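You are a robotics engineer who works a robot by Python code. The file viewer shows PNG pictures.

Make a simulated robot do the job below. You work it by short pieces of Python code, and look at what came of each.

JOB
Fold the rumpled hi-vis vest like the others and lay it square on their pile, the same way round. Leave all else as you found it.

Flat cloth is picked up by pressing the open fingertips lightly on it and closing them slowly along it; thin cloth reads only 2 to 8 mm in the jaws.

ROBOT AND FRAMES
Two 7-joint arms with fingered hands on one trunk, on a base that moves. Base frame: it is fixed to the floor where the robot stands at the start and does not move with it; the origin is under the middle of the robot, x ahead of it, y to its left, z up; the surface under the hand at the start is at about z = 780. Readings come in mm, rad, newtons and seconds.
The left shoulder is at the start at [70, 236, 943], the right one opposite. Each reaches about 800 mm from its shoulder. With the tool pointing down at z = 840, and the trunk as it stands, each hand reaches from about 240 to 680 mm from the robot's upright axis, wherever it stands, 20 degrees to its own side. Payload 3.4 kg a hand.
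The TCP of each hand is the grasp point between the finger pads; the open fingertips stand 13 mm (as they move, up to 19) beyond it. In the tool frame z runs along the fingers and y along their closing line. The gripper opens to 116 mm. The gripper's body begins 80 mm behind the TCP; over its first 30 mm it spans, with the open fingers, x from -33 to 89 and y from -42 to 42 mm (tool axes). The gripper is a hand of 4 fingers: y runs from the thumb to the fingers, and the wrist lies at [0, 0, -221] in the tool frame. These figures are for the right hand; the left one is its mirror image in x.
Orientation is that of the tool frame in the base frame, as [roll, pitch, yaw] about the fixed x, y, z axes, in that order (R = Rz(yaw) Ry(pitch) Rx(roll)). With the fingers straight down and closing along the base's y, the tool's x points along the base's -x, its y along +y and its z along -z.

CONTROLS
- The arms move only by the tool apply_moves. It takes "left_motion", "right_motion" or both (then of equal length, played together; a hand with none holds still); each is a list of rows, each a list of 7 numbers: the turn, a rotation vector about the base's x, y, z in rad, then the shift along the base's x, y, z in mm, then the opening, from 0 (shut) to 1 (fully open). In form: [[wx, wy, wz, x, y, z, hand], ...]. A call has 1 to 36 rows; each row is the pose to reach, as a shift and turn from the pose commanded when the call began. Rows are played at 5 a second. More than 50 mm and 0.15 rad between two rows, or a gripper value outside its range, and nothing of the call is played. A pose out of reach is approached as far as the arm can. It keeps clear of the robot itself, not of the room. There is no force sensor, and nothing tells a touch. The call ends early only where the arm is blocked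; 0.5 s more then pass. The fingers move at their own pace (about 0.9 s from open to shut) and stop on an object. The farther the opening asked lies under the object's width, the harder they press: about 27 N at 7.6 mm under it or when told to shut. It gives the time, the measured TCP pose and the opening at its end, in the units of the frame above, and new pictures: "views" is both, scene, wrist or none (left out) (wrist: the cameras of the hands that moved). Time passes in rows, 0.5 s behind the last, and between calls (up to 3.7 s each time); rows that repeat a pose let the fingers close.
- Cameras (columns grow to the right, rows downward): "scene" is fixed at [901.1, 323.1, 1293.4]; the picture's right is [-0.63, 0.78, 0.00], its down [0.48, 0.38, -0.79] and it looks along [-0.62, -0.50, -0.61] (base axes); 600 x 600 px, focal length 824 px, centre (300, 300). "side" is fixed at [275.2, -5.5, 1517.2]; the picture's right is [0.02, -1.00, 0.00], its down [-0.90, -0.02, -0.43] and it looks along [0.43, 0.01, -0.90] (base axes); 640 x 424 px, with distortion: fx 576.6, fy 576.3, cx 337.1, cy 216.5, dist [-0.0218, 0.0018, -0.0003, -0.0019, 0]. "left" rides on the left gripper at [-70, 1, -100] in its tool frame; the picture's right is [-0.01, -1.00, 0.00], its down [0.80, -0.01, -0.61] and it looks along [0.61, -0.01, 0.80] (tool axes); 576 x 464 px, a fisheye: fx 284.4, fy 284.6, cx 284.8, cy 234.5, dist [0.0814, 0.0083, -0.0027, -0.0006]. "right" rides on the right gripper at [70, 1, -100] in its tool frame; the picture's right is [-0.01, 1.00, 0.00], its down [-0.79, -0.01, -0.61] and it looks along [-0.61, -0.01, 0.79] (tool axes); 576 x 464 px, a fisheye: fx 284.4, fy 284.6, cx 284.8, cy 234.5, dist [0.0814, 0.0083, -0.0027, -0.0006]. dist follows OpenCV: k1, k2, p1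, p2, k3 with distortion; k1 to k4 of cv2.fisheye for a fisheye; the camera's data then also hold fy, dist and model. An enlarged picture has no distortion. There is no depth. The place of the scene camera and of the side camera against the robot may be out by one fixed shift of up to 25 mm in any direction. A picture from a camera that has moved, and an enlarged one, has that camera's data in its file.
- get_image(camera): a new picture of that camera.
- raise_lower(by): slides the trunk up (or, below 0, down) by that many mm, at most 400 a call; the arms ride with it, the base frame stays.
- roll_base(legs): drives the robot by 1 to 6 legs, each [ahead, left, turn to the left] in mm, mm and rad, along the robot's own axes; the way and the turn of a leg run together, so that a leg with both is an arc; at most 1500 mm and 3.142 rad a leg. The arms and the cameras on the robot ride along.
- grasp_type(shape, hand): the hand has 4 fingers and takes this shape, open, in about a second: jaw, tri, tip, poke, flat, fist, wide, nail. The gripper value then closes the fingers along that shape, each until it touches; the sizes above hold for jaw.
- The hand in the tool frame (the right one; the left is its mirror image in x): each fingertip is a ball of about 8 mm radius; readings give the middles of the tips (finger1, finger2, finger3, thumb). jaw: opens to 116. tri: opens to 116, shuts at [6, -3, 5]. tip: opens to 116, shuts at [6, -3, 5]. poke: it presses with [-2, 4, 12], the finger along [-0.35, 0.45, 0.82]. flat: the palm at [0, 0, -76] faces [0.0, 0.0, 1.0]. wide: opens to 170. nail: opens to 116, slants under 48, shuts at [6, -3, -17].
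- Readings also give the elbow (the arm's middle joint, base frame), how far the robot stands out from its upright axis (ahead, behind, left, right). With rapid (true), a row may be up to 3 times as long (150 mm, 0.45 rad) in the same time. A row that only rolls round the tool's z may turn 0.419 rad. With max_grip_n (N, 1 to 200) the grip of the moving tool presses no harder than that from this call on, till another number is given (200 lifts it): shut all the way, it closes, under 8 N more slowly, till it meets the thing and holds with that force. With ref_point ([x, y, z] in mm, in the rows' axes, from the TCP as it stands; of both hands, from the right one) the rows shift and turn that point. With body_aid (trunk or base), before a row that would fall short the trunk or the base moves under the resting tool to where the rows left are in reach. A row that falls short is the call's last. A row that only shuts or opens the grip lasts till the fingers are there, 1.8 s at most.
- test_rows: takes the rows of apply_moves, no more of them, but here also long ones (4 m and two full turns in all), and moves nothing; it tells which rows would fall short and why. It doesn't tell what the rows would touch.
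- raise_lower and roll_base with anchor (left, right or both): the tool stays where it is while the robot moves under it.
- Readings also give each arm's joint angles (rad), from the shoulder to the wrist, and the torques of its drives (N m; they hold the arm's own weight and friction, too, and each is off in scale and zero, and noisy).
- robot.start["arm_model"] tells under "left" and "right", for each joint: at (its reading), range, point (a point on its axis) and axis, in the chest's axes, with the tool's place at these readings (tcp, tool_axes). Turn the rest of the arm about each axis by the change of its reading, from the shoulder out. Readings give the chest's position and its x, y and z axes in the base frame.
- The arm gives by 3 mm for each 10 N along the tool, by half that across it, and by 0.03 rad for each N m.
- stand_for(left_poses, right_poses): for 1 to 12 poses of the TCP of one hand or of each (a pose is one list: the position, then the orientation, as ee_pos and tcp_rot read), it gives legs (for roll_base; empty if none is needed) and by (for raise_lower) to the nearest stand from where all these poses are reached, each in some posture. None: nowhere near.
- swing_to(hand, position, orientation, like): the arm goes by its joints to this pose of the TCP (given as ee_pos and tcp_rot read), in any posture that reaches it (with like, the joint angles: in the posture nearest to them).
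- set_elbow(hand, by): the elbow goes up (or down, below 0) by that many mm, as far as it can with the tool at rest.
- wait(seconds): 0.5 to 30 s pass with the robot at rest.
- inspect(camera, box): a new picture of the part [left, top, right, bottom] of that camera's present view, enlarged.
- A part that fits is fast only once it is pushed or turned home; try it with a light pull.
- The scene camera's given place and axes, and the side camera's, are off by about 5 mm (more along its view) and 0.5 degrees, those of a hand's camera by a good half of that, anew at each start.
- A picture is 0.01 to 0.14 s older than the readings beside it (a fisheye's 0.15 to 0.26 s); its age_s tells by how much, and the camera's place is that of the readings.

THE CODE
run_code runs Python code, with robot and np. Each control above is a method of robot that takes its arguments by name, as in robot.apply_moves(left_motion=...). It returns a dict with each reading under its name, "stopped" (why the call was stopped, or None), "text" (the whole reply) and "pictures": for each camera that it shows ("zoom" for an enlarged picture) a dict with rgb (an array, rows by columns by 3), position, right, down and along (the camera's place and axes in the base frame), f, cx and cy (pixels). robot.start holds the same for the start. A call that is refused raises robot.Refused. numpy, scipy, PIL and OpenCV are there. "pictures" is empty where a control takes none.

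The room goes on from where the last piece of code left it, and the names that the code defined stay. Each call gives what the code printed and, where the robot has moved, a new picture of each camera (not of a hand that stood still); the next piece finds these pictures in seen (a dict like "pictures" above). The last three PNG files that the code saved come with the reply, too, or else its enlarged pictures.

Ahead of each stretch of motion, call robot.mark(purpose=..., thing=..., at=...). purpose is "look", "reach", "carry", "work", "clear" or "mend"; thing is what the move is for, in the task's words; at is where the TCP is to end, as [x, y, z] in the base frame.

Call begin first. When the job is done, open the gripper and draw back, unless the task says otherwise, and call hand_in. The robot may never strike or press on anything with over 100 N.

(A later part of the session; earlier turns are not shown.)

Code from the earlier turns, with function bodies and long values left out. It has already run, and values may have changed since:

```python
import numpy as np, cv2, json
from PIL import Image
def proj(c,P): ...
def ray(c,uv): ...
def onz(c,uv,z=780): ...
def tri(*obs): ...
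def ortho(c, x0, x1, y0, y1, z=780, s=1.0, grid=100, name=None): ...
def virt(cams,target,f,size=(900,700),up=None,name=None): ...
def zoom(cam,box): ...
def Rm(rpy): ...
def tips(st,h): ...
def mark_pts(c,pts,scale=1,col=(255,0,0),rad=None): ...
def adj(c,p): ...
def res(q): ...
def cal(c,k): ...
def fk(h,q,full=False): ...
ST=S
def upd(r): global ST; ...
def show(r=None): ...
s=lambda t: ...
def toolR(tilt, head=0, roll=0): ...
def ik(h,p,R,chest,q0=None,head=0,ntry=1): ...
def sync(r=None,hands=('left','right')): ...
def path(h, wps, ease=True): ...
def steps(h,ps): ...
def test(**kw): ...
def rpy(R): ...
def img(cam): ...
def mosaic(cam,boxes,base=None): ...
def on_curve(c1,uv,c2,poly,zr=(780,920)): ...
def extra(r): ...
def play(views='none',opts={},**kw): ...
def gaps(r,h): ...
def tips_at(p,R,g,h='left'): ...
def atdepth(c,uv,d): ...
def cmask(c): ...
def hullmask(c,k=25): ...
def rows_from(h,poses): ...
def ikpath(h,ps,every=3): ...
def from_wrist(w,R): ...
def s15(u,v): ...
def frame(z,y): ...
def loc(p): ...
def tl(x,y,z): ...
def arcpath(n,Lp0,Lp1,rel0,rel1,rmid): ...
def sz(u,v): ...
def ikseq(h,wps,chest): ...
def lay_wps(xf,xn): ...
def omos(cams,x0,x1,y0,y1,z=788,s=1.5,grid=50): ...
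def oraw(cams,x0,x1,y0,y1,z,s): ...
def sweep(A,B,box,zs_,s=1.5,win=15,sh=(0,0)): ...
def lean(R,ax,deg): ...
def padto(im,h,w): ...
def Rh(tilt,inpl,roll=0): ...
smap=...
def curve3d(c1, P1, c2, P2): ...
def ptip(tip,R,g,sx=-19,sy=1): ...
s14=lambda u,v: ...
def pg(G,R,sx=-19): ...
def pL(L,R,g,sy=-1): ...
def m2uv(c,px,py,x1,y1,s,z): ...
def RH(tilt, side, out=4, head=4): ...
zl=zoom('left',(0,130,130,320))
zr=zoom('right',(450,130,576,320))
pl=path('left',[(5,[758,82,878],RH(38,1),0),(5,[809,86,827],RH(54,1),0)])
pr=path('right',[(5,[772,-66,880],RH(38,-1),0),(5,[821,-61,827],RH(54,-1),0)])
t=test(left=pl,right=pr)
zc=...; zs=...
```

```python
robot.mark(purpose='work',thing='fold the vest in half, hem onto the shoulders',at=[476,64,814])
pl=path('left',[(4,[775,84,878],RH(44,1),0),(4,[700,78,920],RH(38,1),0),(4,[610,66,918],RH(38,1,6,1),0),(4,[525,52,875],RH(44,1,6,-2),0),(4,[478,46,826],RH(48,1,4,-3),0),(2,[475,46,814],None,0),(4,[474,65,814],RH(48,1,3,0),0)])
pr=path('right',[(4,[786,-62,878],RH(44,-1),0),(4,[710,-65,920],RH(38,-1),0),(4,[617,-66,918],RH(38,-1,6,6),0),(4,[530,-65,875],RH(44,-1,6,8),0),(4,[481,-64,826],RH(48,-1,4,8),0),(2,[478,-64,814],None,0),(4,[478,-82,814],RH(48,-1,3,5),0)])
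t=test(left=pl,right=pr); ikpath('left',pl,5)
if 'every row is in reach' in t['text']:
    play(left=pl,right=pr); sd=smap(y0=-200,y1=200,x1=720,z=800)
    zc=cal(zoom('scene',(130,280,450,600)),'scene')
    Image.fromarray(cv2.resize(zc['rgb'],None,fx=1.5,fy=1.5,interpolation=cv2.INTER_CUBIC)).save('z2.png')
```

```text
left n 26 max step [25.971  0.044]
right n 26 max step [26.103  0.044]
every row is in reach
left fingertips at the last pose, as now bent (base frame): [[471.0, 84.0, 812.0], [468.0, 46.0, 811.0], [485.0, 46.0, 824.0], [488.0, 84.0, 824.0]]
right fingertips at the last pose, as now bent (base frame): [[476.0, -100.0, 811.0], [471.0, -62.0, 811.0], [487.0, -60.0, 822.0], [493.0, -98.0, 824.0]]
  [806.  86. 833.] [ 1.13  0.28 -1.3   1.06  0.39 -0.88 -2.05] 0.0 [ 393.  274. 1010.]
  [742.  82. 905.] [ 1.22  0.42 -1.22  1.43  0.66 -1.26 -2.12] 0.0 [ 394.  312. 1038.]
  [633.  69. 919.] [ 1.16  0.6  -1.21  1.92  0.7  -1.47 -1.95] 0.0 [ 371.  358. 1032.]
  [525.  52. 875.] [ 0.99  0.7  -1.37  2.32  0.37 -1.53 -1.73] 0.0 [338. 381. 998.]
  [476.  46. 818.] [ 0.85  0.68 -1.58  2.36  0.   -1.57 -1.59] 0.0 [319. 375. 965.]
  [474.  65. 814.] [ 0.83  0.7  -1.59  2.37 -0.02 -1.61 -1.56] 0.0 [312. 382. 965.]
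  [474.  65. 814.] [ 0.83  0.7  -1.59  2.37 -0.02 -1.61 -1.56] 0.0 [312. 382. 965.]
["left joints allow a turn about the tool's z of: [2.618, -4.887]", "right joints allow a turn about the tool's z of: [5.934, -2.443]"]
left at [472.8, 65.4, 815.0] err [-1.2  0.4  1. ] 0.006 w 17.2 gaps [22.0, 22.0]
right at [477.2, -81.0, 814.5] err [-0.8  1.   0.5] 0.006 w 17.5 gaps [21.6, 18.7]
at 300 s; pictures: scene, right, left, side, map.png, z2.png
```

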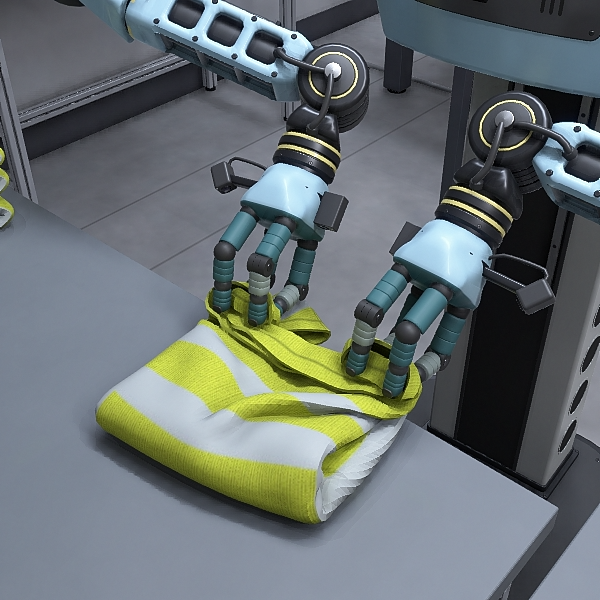

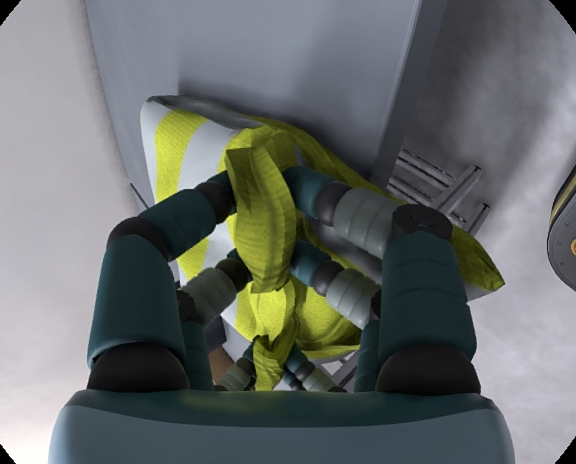

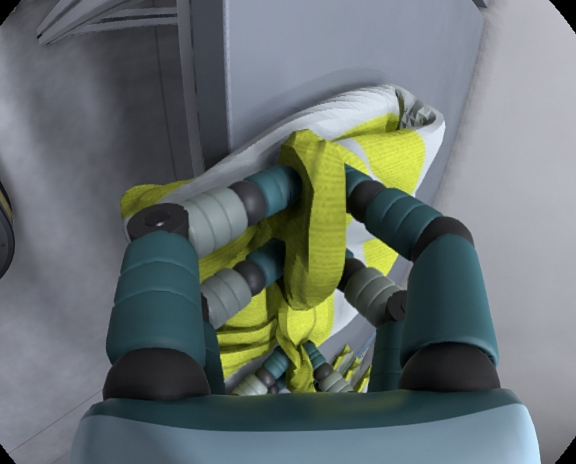

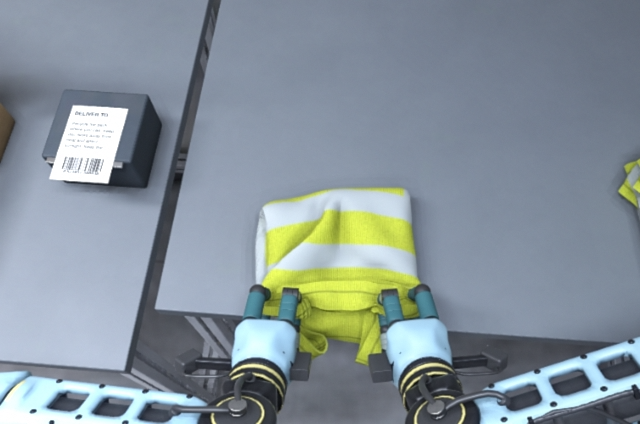

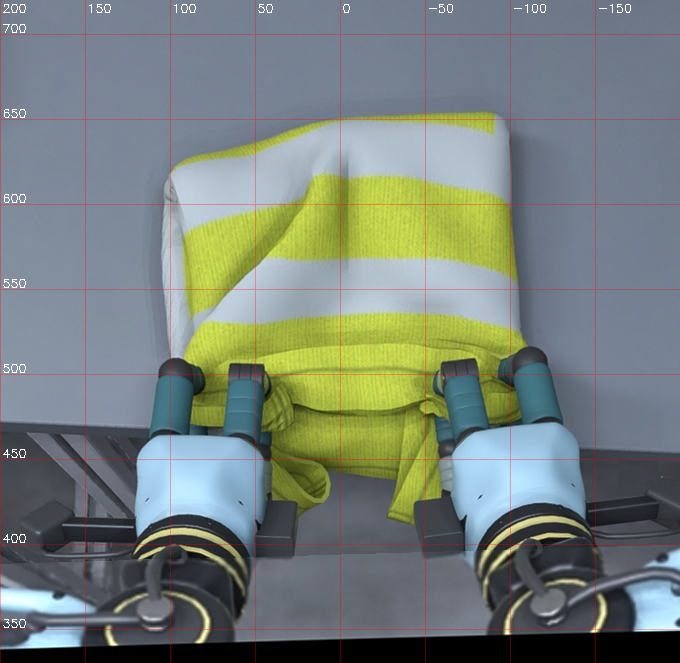

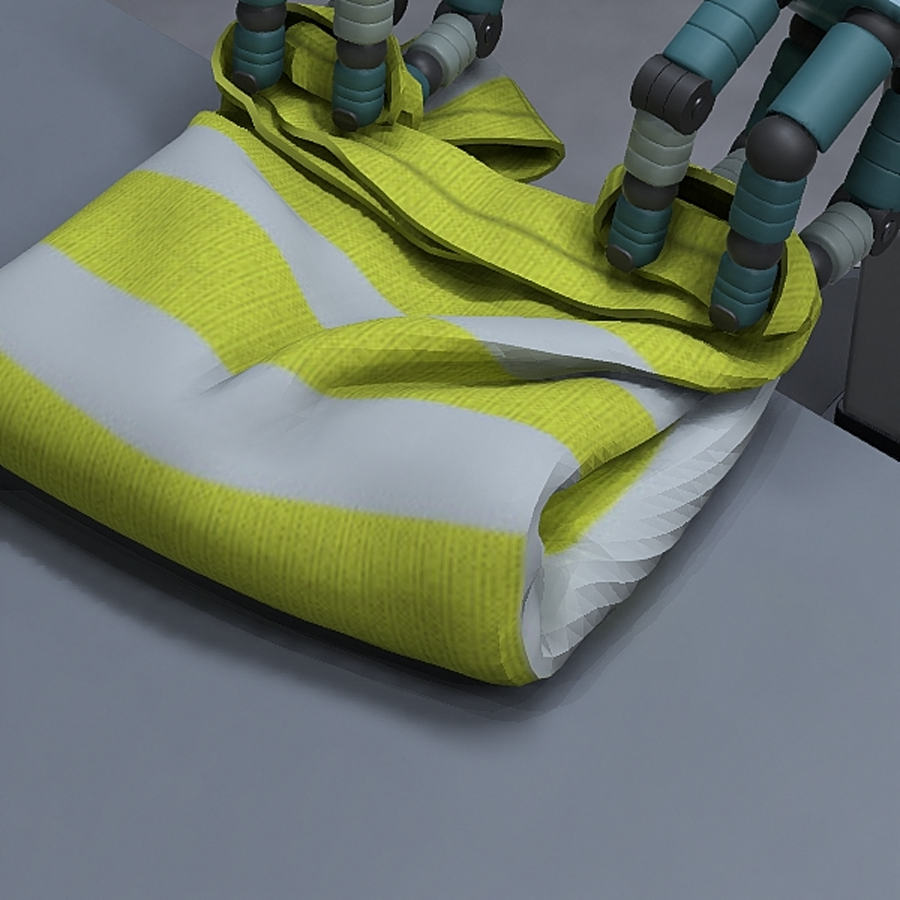

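```python
def pT(L,R,g): return np.array(L,float)-R@np.array([0,(6.5+59.5*g),5])   # TCP from the middle of the lower tips (roll 180)
RLc=Rh(84,-8,180); RRc=Rh(84,10,180)
robot.mark(purpose='clear',thing='hem of the halved vest',at=[385,60,790])
pl=path('left',[(4,pT((459,65,808),RH(50,1,3,0),0.42),RH(50,1,3,0),0.42),(4,pT((420,64,800),RH(66,1,0,-3),0.5),RH(66,1,0,-3),0.5),(4,pT((380,62,772),RLc,0.62),RLc,0.62)])
pr=path('right',[(4,pT((463,-81,808),RH(50,-1,3,5),0.42),RH(50,-1,3,5),0.42),(4,pT((422,-82,800),RH(66,-1,0,7),0.5),RH(66,-1,0,7),0.5),(4,pT((380,-84,772),RRc,0.62),RRc,0.62)])
t=test(left=pl,right=pr); ikpath('left',pl,4); ikpath('right',pr,4)
```

```text
left n 12 max step [17.928  0.082]
right n 12 max step [18.561  0.08 ]
every row is in reach
left fingertips at the last pose, as now bent (base frame): [[381.0, 82.0, 812.0], [376.0, 44.0, 810.0], [382.0, 44.0, 831.0], [387.0, 81.0, 832.0]]
right fingertips at the last pose, as now bent (base frame): [[382.0, -102.0, 811.0], [375.0, -65.0, 811.0], [381.0, -64.0, 829.0], [387.0, -101.0, 831.0]]
  [474.  65. 817.] [ 0.83  0.7  -1.59  2.37 -0.02 -1.62 -1.56] 0.0 [312. 382. 966.]
  [471.  65. 835.] [ 0.84  0.7  -1.63  2.41 -0.14 -1.67 -1.55] 0.0 [312. 381. 965.]
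  [416.  63. 832.] [ 0.74  0.64 -1.96  2.39 -0.74 -1.81 -1.45] 0.0 [295. 369. 939.]
  [380.  63. 816.] [ 0.68  0.6  -2.17  2.22 -1.12 -1.86 -1.33] 0.0 [283. 361. 923.]
  [478. -82. 817.] [ 1.39  0.64 -2.06  2.38  0.18 -1.48 -1.23] 0.0 [ 372. -390. 1064.]
  [474. -80. 835.] [ 1.39  0.62 -2.09  2.42  0.07 -1.58 -1.2 ] 0.0 [ 375. -384. 1062.]
  [417. -82. 832.] [ 1.22  0.43 -2.35  2.41 -0.42 -1.97 -1.08] 0.0 [ 379. -341. 1011.]
  [380. -85. 816.] [ 0.9   0.48 -2.39  2.23 -0.98 -2.   -1.2 ] 0.0 [ 328. -355.  946.]
at 300 s; pictures: scene, side
```

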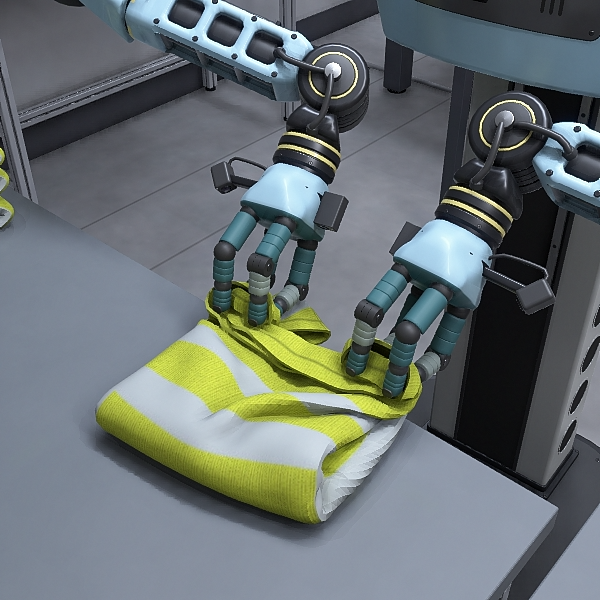

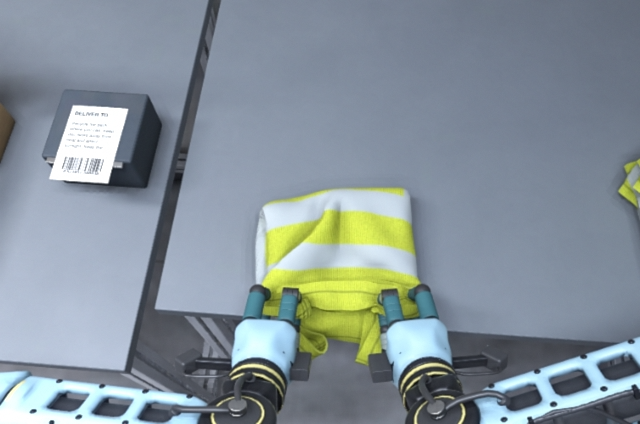

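```python
play(left=pl[:4],right=pr[:4]); print(tips(ST,'left').round(),tips(ST,'right').round())
zl=zoom('left',(110,70,460,400)); zr=zoom('right',(130,70,510,400))
Image.fromarray(np.hstack([zl['rgb'],zr['rgb']])).save('z1.png')
zc=cal(zoom('scene',(170,240,470,540)),'scene'); Image.fromarray(cv2.resize(zc['rgb'],None,fx=1.5,fy=1.5,interpolation=cv2.INTER_CUBIC)).save('z2.png')
```

```text
["left joints allow a turn about the tool's z of: [2.793, -4.538]", "right joints allow a turn about the tool's z of: [5.934, -2.618]"]
left at [473.9, 64.2, 838.1] err [-1.5 -1.1  2.8] 0.007 w 49.0 gaps [64.7, 64.6]
right at [479.6, -76.7, 837.1] err [0.2 3.1 1.8] 0.005 w 49.8 gaps [65.9, 66.9]
[[458.  83. 810.]
 [456.  46. 811.]
 [497.  45. 861.]
 [499.  81. 860.]] [[465. -97. 808.]
 [459. -58. 809.]
 [502. -54. 860.]
 [507. -93. 858.]]
at 303 s; pictures: scene, right, left, side, z1.png, z2.png
```

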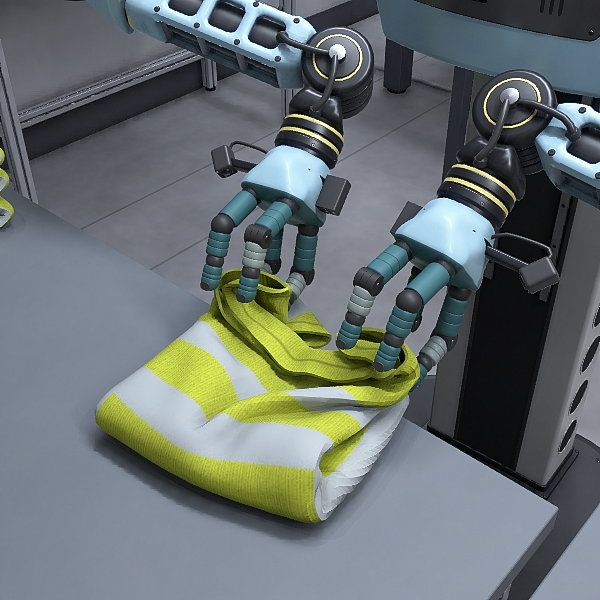

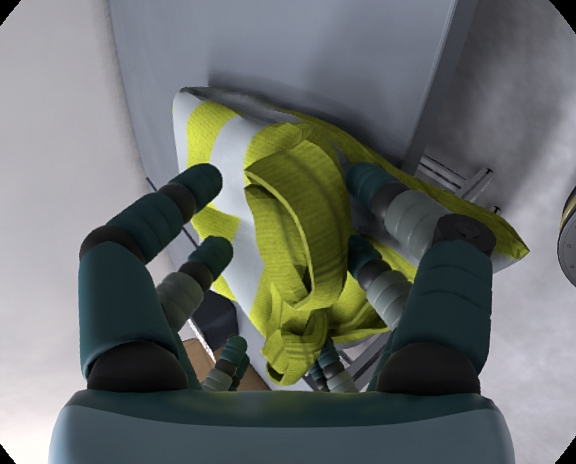

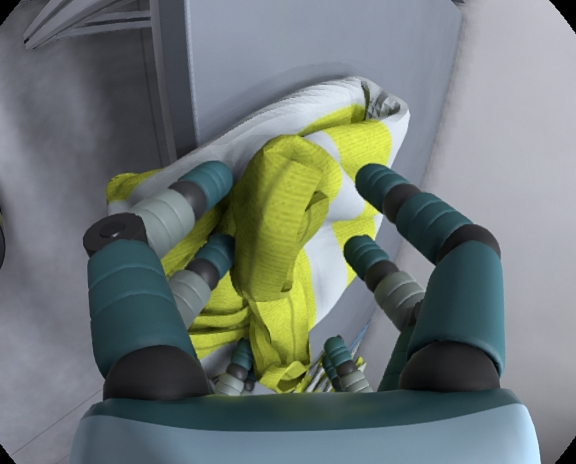

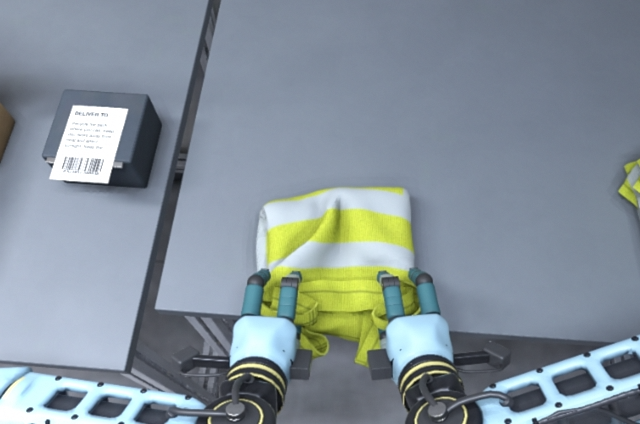

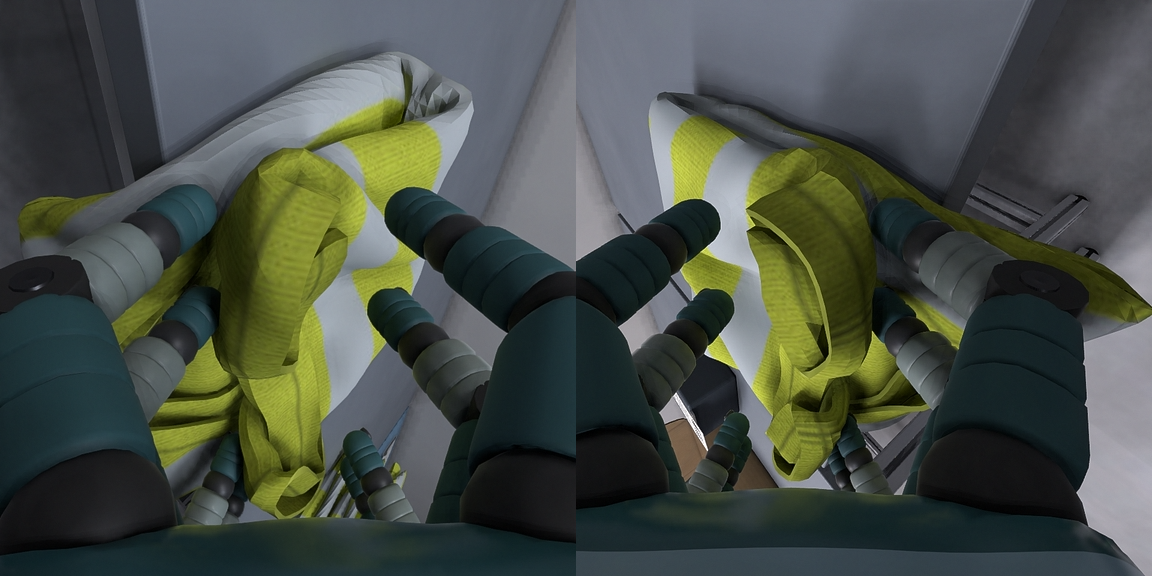

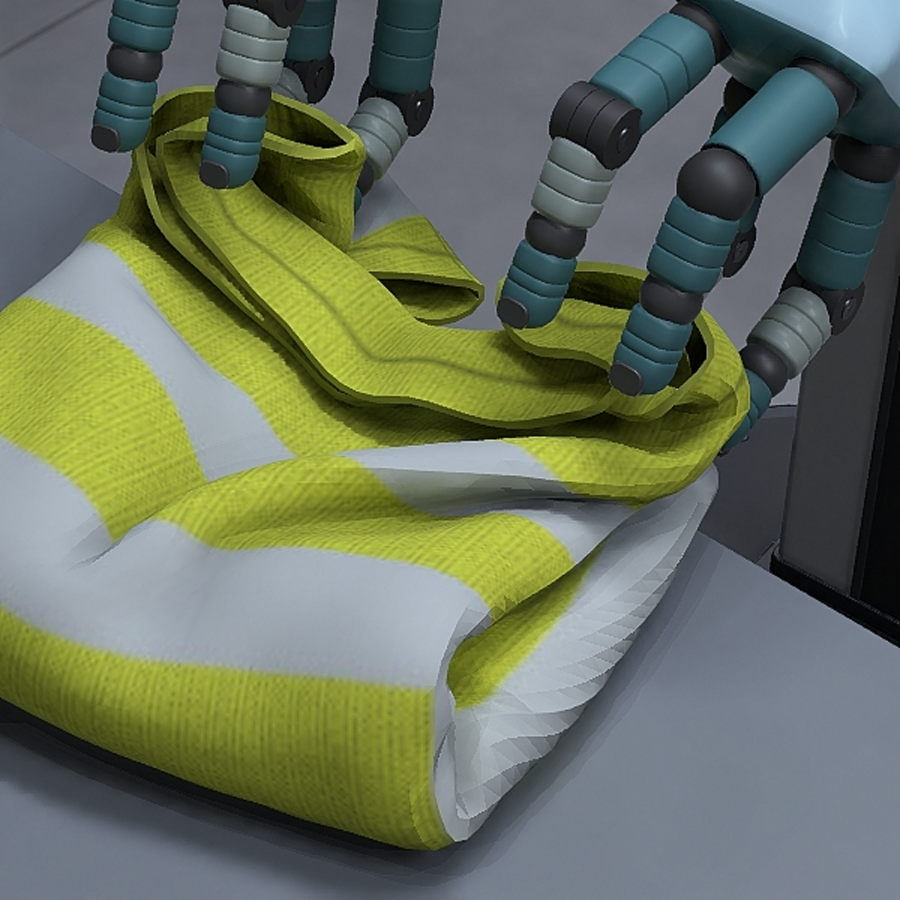

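```python
zs=cal(zoom('side',(245,235,445,370)),'side'); Image.fromarray(cv2.resize(zs['rgb'],None,fx=1.5,fy=1.5,interpolation=cv2.INTER_CUBIC)).save('z3.png')
```

```text
at 303 s; pictures: z3.png
```

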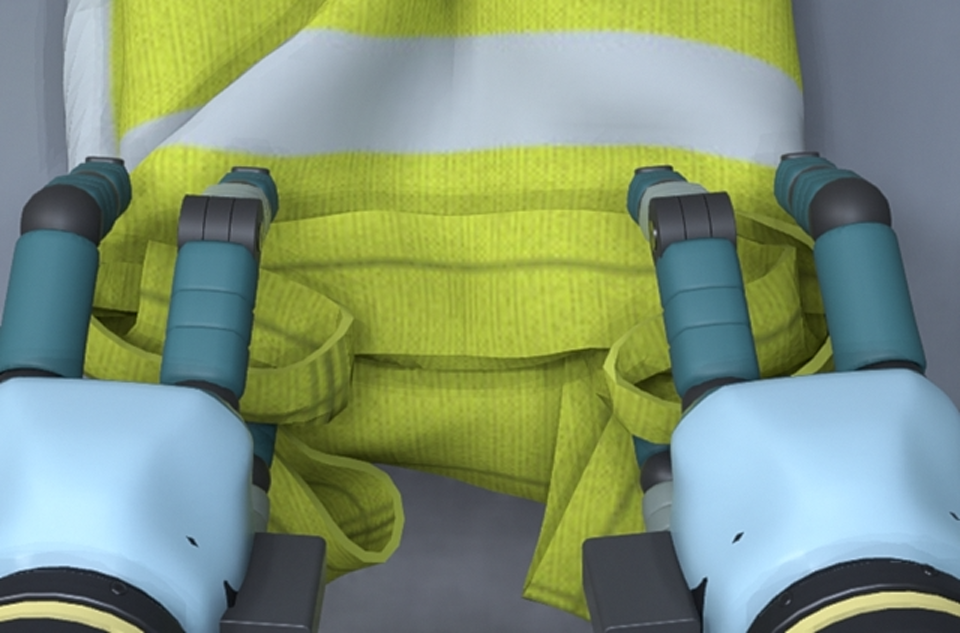

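```python
print('cuff edge (top layer)'); _=curve3d(zs,[s15(*p) for p in [(280,218),(350,212),(450,214),(550,210),(625,212)]],zc,[s15(*p) for p in [(640,395),(590,415),(505,425),(420,402),(352,392),(280,320),(215,258),(165,195),(157,150)]])
print('band near edge'); _=curve3d(zs,[s15(*p) for p in [(175,147),(290,155),(400,152),(480,147),(560,146),(630,148),(740,158)]],zc,[s15(*p) for p in [(590,495),(545,460),(500,437),(400,445),(295,458),(230,372),(170,303),(120,255),(85,240)]])
print('band far edge'); _=curve3d(zs,[s15(*p) for p in [(310,28),(400,36),(480,33),(560,30),(630,33),(740,60)]],zc,[s15(*p) for p in [(410,503),(370,470),(335,455),(205,480),(185,410),(150,365),(70,315),(22,298)]])
print('flap tops',tri((zs,s15(352,320)),(zc,s15(503,322))),tri((zs,s15(608,375)),(zc,s15(358,150))))
```

```text
cuff edge (top layer)
(array([507.5,  39.4, 820.5]), array([0., 0.]))
(array([510.5,  21.2, 818.1]), array([0.1, 0.1]))
(array([513.1,  -5.6, 811.6]), array([0.1, 0.1]))
(array([511.6, -31.9, 821.6]), array([0., 0.]))
(array([509.7, -51.2, 826.9]), array([0.1, 0.1]))
band near edge
(array([521.7,  67. , 833.8]), array([0., 0.]))
(array([524.2,  37.5, 823.5]), array([0., 0.]))
(array([531.6,   8.6, 807.9]), array([0., 0.]))
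(array([534.8, -13.1, 805. ]), array([0.1, 0.1]))
(array([531.7, -34.5, 815.9]), array([0.1, 0.1]))
(array([529.1, -52.9, 822.8]), array([0.1, 0.1]))
(array([525.2, -81.6, 828.3]), array([0., 0.]))
band far edge
(array([555.5,  33.2, 836.4]), array([0., 0.]))
(array([559.2,   9.4, 823.9]), array([0.1, 0.1]))
(array([565.1, -12.3, 813.3]), array([0., 0.]))
(array([558.8, -33.5, 832. ]), array([0.1, 0.1]))
(array([557.9, -52.3, 833.7]), array([0.1, 0.1]))
(array([553.7, -82.3, 826.9]), array([0.1, 0.1]))
flap tops (array([477.8,  20.6, 825.7]), array([1.9, 1.9])) (array([460.3, -45. , 845. ]), array([0.9, 0.9]))
at 303 s; pictures: none, as the robot has not moved
```

```python
robot.mark(purpose='mend',thing='turned-up hem of the vest, to draw it out flat',at=[425,64,812])
Rl=RH(22,1,2,0); Rr=RH(22,-1,2,3)
pl=path('left',[(5,pT((451,63,812),Rl,0.46),Rl,0.46)]); pr=path('right',[(5,pT((451,-76,813),Rr,0.46),Rr,0.46)])
for u in np.r_[np.arange(1,8)/7,1,1]:
    g=0.46*(1-u)
    pl.append((pT((451+4*u,63,812+11*u),Rl,g),Rl,g)); pr.append((pT((451+2*u,-76,813+12*u),Rr,g),Rr,g))
t=test(left=pl,right=pr)
if 'every row is in reach' in t['text']:
    play(left=pl,right=pr); print(tips(ST,'left').round(),tips(ST,'right').round())
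    zl=zoom('left',(150,70,430,400)); zr=zoom('right',(150,70,430,400))
    Image.fromarray(np.hstack([zl['rgb'],zr['rgb']])).save('z1.png')
    zc=cal(zoom('scene',(170,240,470,540)),'scene'); Image.fromarray(cv2.resize(zc['rgb'],None,fx=1.5,fy=1.5,interpolation=cv2.INTER_CUBIC)).save('z2.png')
```

```text
left n 14 max step [3.056 0.098]
right n 14 max step [3.349 0.098]
every row is in reach
left fingertips at the last pose, as now bent (base frame): [[430.0, 82.0, 813.0], [429.0, 44.0, 815.0], [489.0, 44.0, 840.0], [491.0, 81.0, 838.0]]
right fingertips at the last pose, as now bent (base frame): [[429.0, -94.0, 815.0], [427.0, -57.0, 816.0], [488.0, -53.0, 842.0], [491.0, -91.0, 840.0]]
["left joints allow a turn about the tool's z of: [2.094, -4.538]", "right joints allow a turn about the tool's z of: [5.76, -2.094]"]
left at [457.9, 64.2, 831.0] err [-1.3  1.   0.9] 0.004 w 18.3 gaps [18.7, 20.3]
right at [457.2, -74.3, 832.1] err [0.  1.7 0. ] 0.004 w 20.6 gaps [23.3, 17.8]
[[452.  83. 828.]
 [449.  46. 827.]
 [468.  45. 834.]
 [470.  83. 833.]] [[450. -93. 827.]
 [448. -56. 829.]
 [465. -55. 834.]
 [472. -92. 835.]]
at 306 s; pictures: scene, right, left, side, z1.png, z2.png
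```

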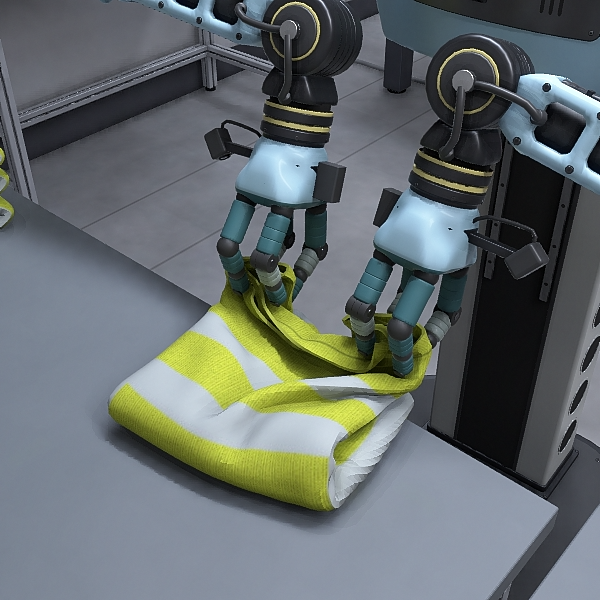

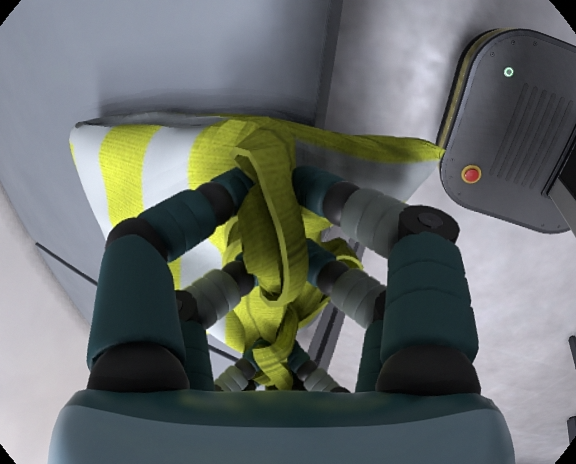

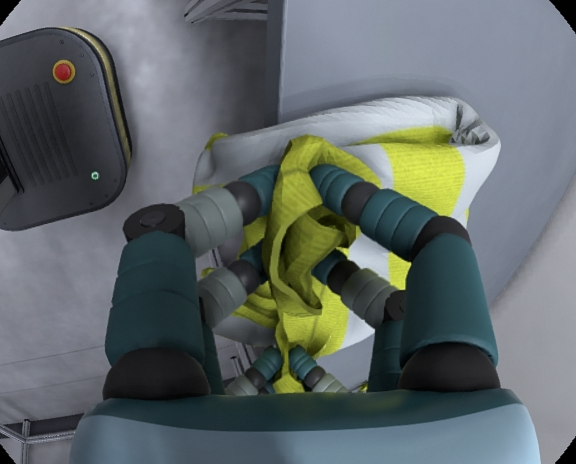

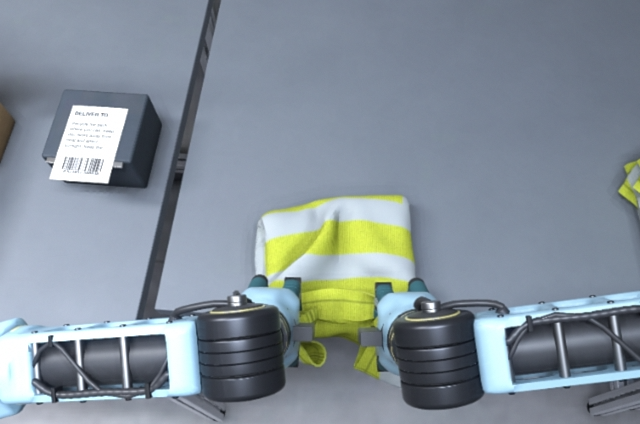

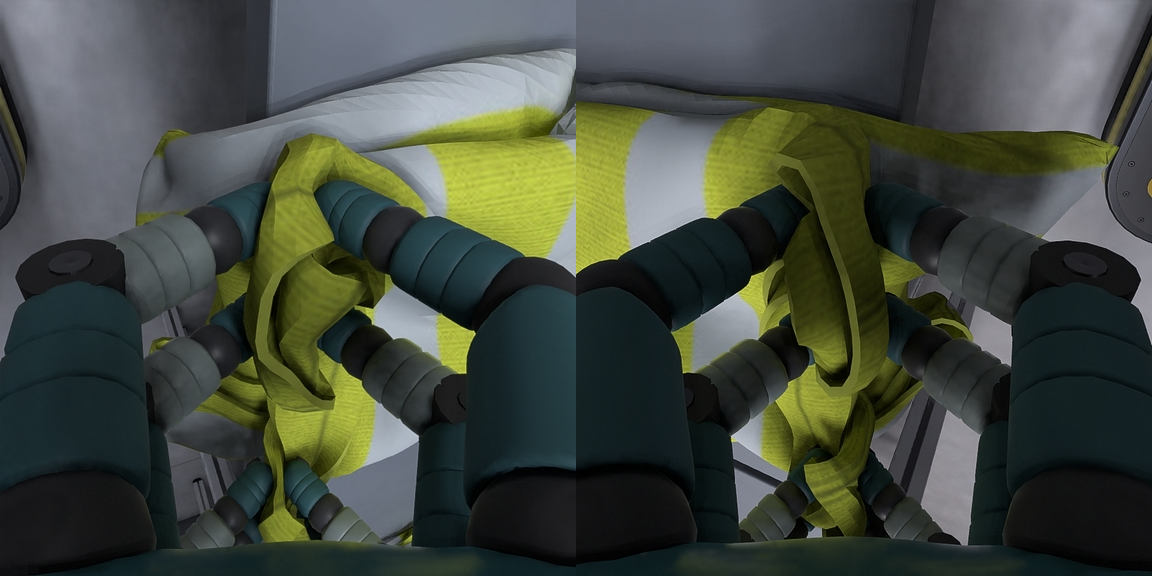

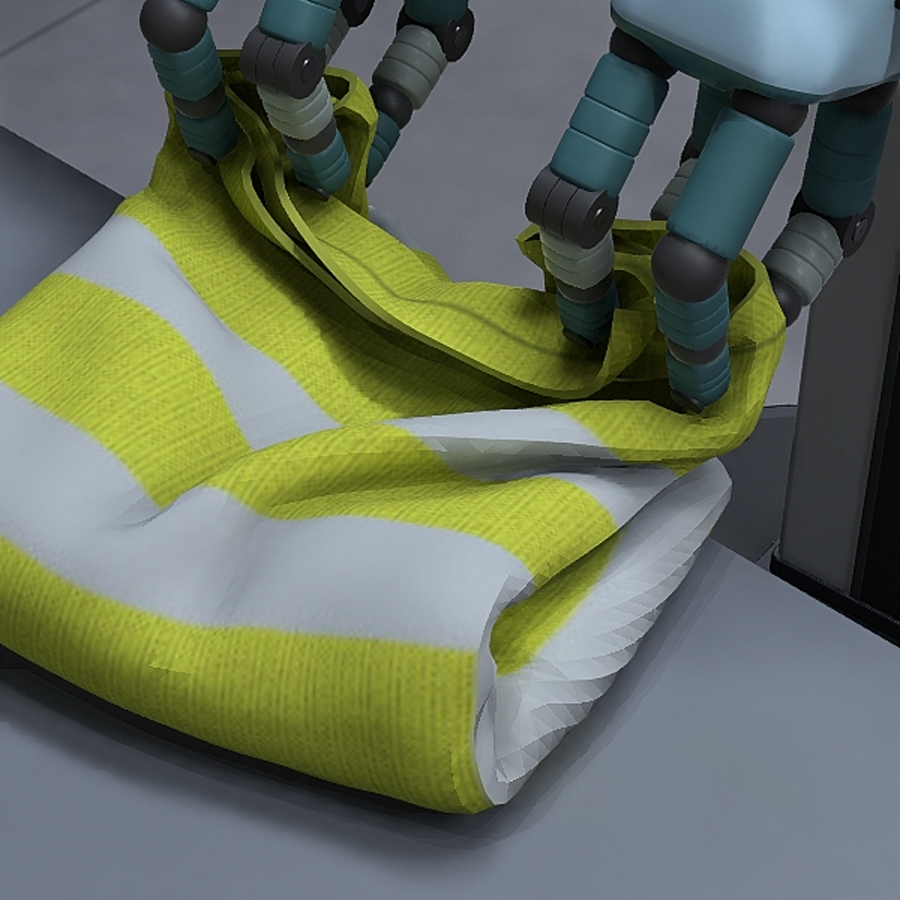

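```python
zs=cal(zoom('side',(245,180,445,400)),'side'); Image.fromarray(cv2.resize(zs['rgb'],None,fx=1.5,fy=1.5,interpolation=cv2.INTER_CUBIC)).save('z3.png')
zl=zoom('left',(170,110,330,350)); zr=zoom('right',(290,110,460,330))
Image.fromarray(np.hstack([zl['rgb'],zr['rgb']])).save('z1.png')
cl=img('left')[0]; cr=img('right')[0]
print('R inner corner ray',[onz(cr,(443,153),z).round() for z in (790,775,760,745)])
print('L tip ray',[onz(cl,(216,136),z).round() for z in (790,775,760,745,730)],[onz(cl,(193,180),z).round() for z in (790,775,760,745,730)])
```

```text
R inner corner ray [array([ 399., -103.,  790.]), array([396., -98., 775.]), array([393., -93., 760.]), array([390., -88., 745.])]
L tip ray [array([439.,  89., 790.]), array([441.,  84., 775.]), array([443.,  79., 760.]), array([445.,  74., 745.]), array([448.,  68., 730.])] [array([425.,  68., 790.]), array([425.,  61., 775.]), array([426.,  53., 760.]), array([426.,  46., 745.]), array([427.,  38., 730.])]
at 306 s; pictures: z3.png, z1.png
```

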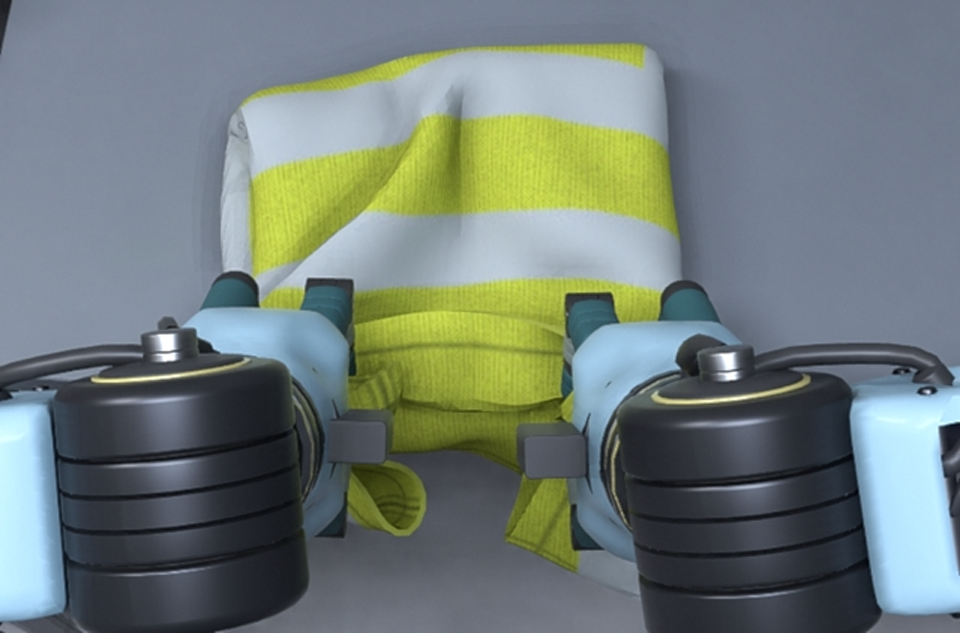

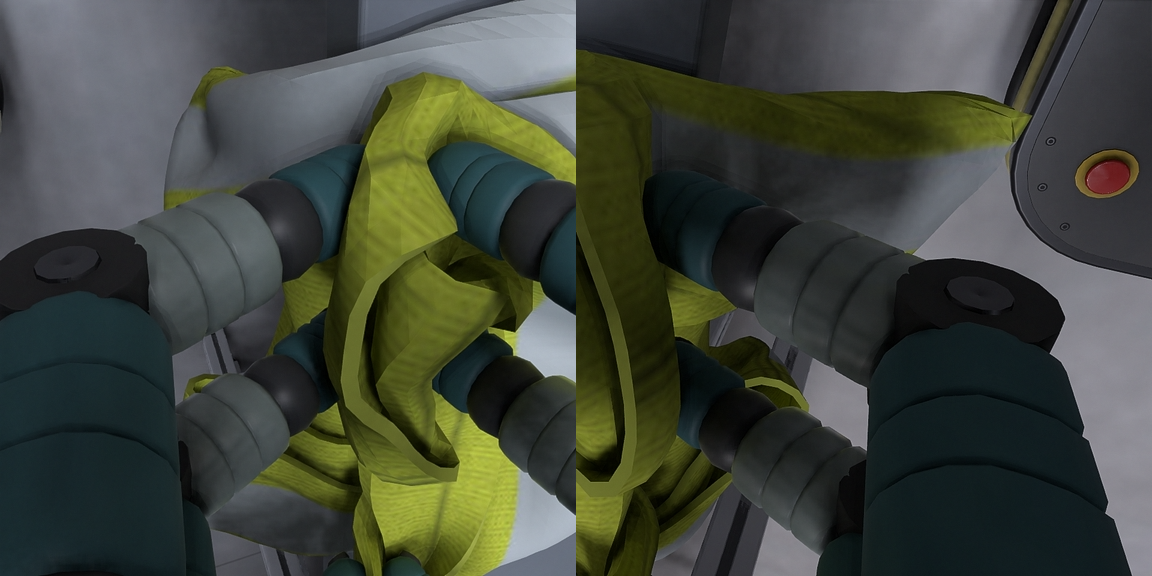

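```python
robot.mark(purpose='mend',thing='halved vest, to slide it back onto the table',at=[513,66,819])
pl=path('left',[(3,[478,65,829],None,0),(2,[481,65,819],None,0),(5,[516,66,819],None,0),(3,[508,67,836],RH(30,1,2,0),0)])
pr=path('right',[(3,[474,-76,830],None,0),(2,[477,-76,819],None,0),(5,[501,-76,819],None,0),(3,[494,-78,836],RH(30,-1,2,3),0)])
t=test(left=pl,right=pr)
if 'every row is in reach' in t['text']:
    play(left=pl,right=pr)
    zs=cal(zoom('side',(245,160,445,380)),'side'); Image.fromarray(cv2.resize(zs['rgb'],None,fx=1.5,fy=1.5,interpolation=cv2.INTER_CUBIC)).save('z3.png')
    zl=zoom('left',(90,60,430,400)); zr=zoom('right',(150,60,490,400))
    Image.fromarray(np.hstack([zl['rgb'],zr['rgb']])).save('z1.png')
```

```text
left n 13 max step [9.82  0.047]
right n 13 max step [8.904 0.047]
every row is in reach
left fingertips at the last pose, as now bent (base frame): [[501.0, 86.0, 833.0], [499.0, 48.0, 832.0], [516.0, 48.0, 841.0], [519.0, 86.0, 841.0]]
right fingertips at the last pose, as now bent (base frame): [[488.0, -96.0, 830.0], [485.0, -58.0, 832.0], [500.0, -57.0, 840.0], [508.0, -94.0, 841.0]]
["left joints allow a turn about the tool's z of: [2.094, -4.189]", "right joints allow a turn about the tool's z of: [5.76, -2.269]"]
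left at [507.0, 65.1, 836.7] err [-1.  -1.9  0.7] 0.002 w 18.0 gaps [18.7, 19.9]
right at [493.3, -75.6, 837.2] err [-0.7  2.4  1.2] 0.008 w 19.5 gaps [22.3, 16.9]
at 309 s; pictures: scene, right, left, side, z3.png, z1.png
```

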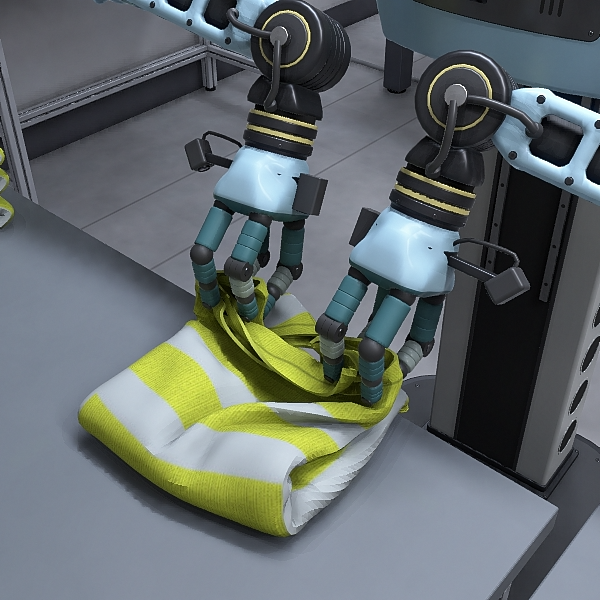

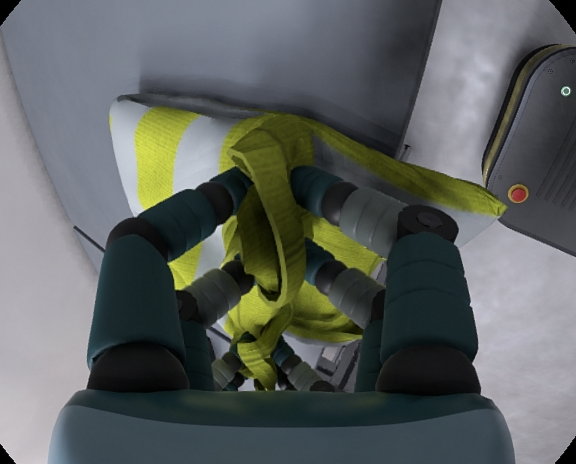

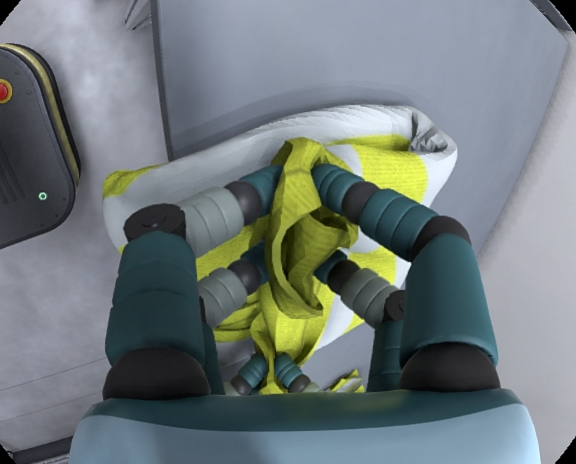

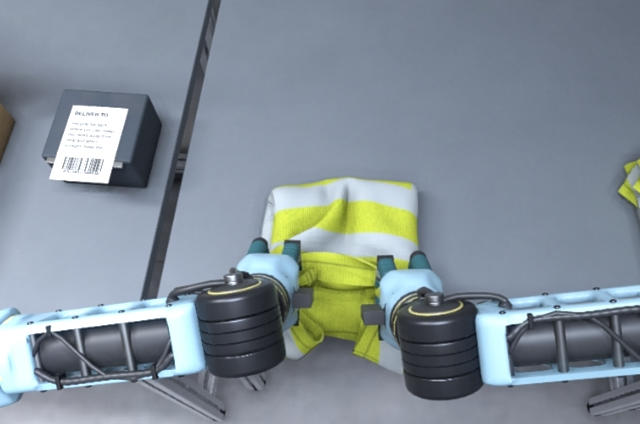

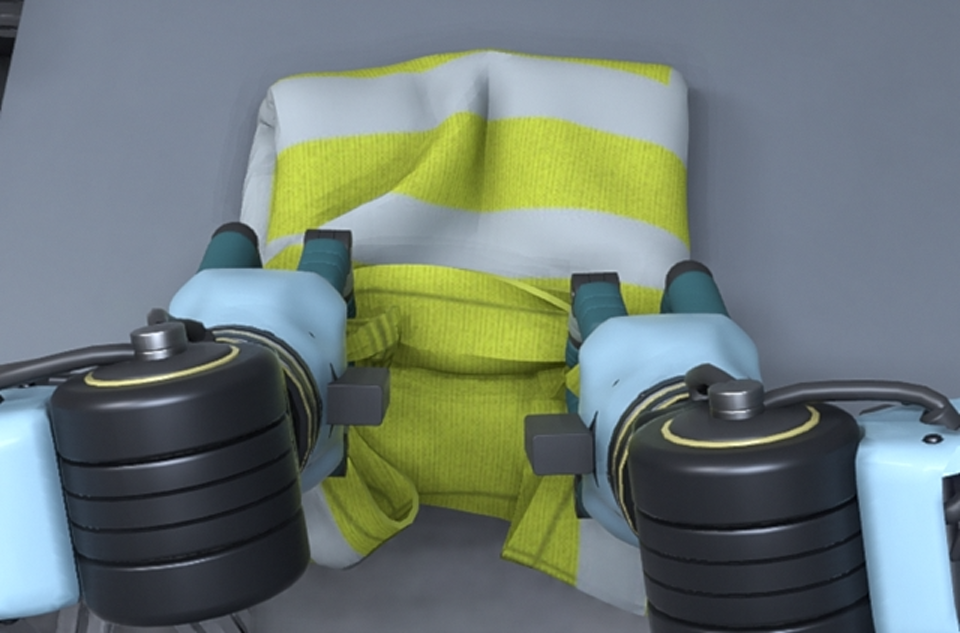

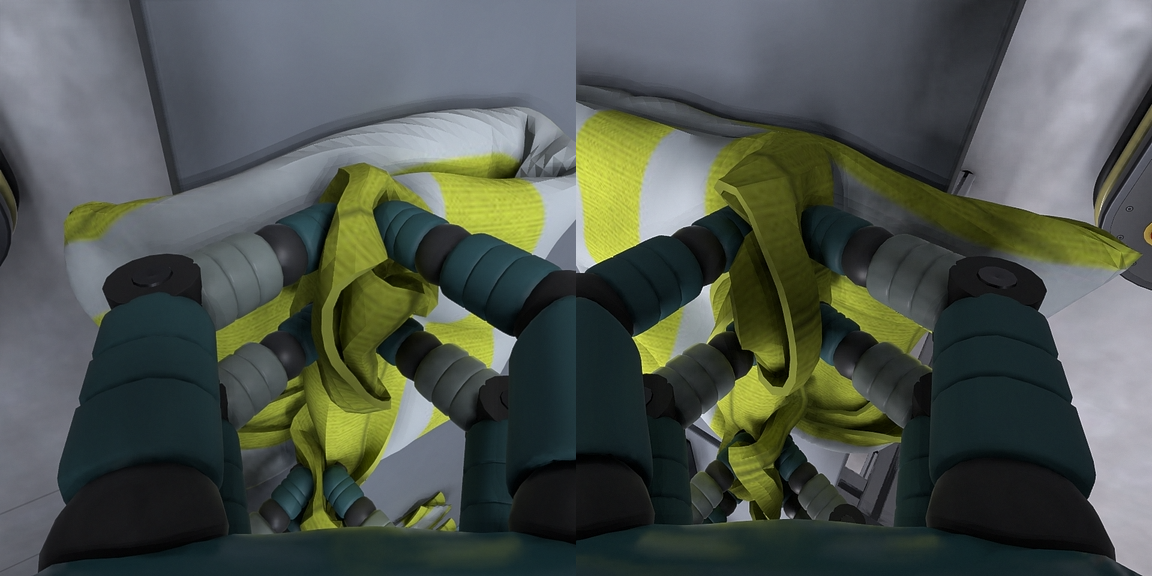

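```python
cl=img('left')[0]; cr=img('right')[0]
print('R tip',tri((cr,(505,207)),(zs,s15(660,618))),'L tip',tri((cl,(106,180)),(zs,s15(315,565))),[onz(cl,(104,185),z).round() for z in (790,775,760)])
robot.mark(purpose='work',thing='lay the hem flat over the shoulders',at=[450,66,817])
pl=path('left',[(4,[478,66,834],RH(48,1,2,-2),0),(5,[450,66,817],RH(72,1,0,-5),0)])
pr=path('right',[(4,[466,-82,834],RH(48,-1,2,2),0),(5,[439,-86,817],RH(72,-1,0,3),0)])
t=test(left=pl,right=pr); ikpath('right',pr,4)
if 'every row is in reach' in t['text']:
    play(left=pl,right=pr)
    zs=cal(zoom('side',(245,170,445,390)),'side'); Image.fromarray(cv2.resize(zs['rgb'],None,fx=1.5,fy=1.5,interpolation=cv2.INTER_CUBIC)).save('z3.png')
    zc=cal(zoom('scene',(130,250,470,560)),'scene'); Image.fromarray(cv2.resize(zc['rgb'],None,fx=1.5,fy=1.5,interpolation=cv2.INTER_CUBIC)).save('z2.png')
```

```text
R tip (array([403.9, -91.7, 790.2]), array([0.3, 0.3])) L tip (array([431.9,  59.2, 735.2]), array([0.8, 0.8])) [array([437.,  80., 790.]), array([435.,  74., 775.]), array([433.,  67., 760.])]
left n 9 max step [9.936 0.084]
right n 9 max step [9.357 0.084]
every row is in reach
left fingertips at the last pose, as now bent (base frame): [[449.0, 85.0, 811.0], [446.0, 47.0, 809.0], [453.0, 47.0, 828.0], [456.0, 85.0, 829.0]]
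right fingertips at the last pose, as now bent (base frame): [[438.0, -103.0, 810.0], [436.0, -65.0, 810.0], [442.0, -65.0, 825.0], [446.0, -103.0, 830.0]]
  [491. -78. 836.] [ 1.47  0.64 -1.86  2.3   0.67 -1.42 -1.38] 0.0 [ 378. -389. 1088.]
  [459. -83. 832.] [ 1.37  0.55 -2.08  2.43  0.13 -1.69 -1.13] 0.0 [ 382. -370. 1056.]
  [439. -86. 817.] [ 1.23  0.36 -2.35  2.3  -0.33 -1.99 -0.99] 0.0 [ 386. -325. 1013.]
  [439. -86. 817.] [ 1.23  0.36 -2.35  2.3  -0.33 -1.99 -0.99] 0.0 [ 386. -325. 1013.]
["left joints allow a turn about the tool's z of: [2.269, -5.411]", "right joints allow a turn about the tool's z of: [4.712, -2.094]"]
left at [448.1, 65.0, 817.3] err [-1.9 -1.   0.3] 0.007 w 16.5 gaps [18.5, 19.2]
right at [438.6, -83.7, 817.2] err [-0.4  2.3  0.2] 0.003 w 18.1 gaps [21.3, 16.6]
at 312 s; pictures: scene, right, left, side, z3.png, z2.png
```

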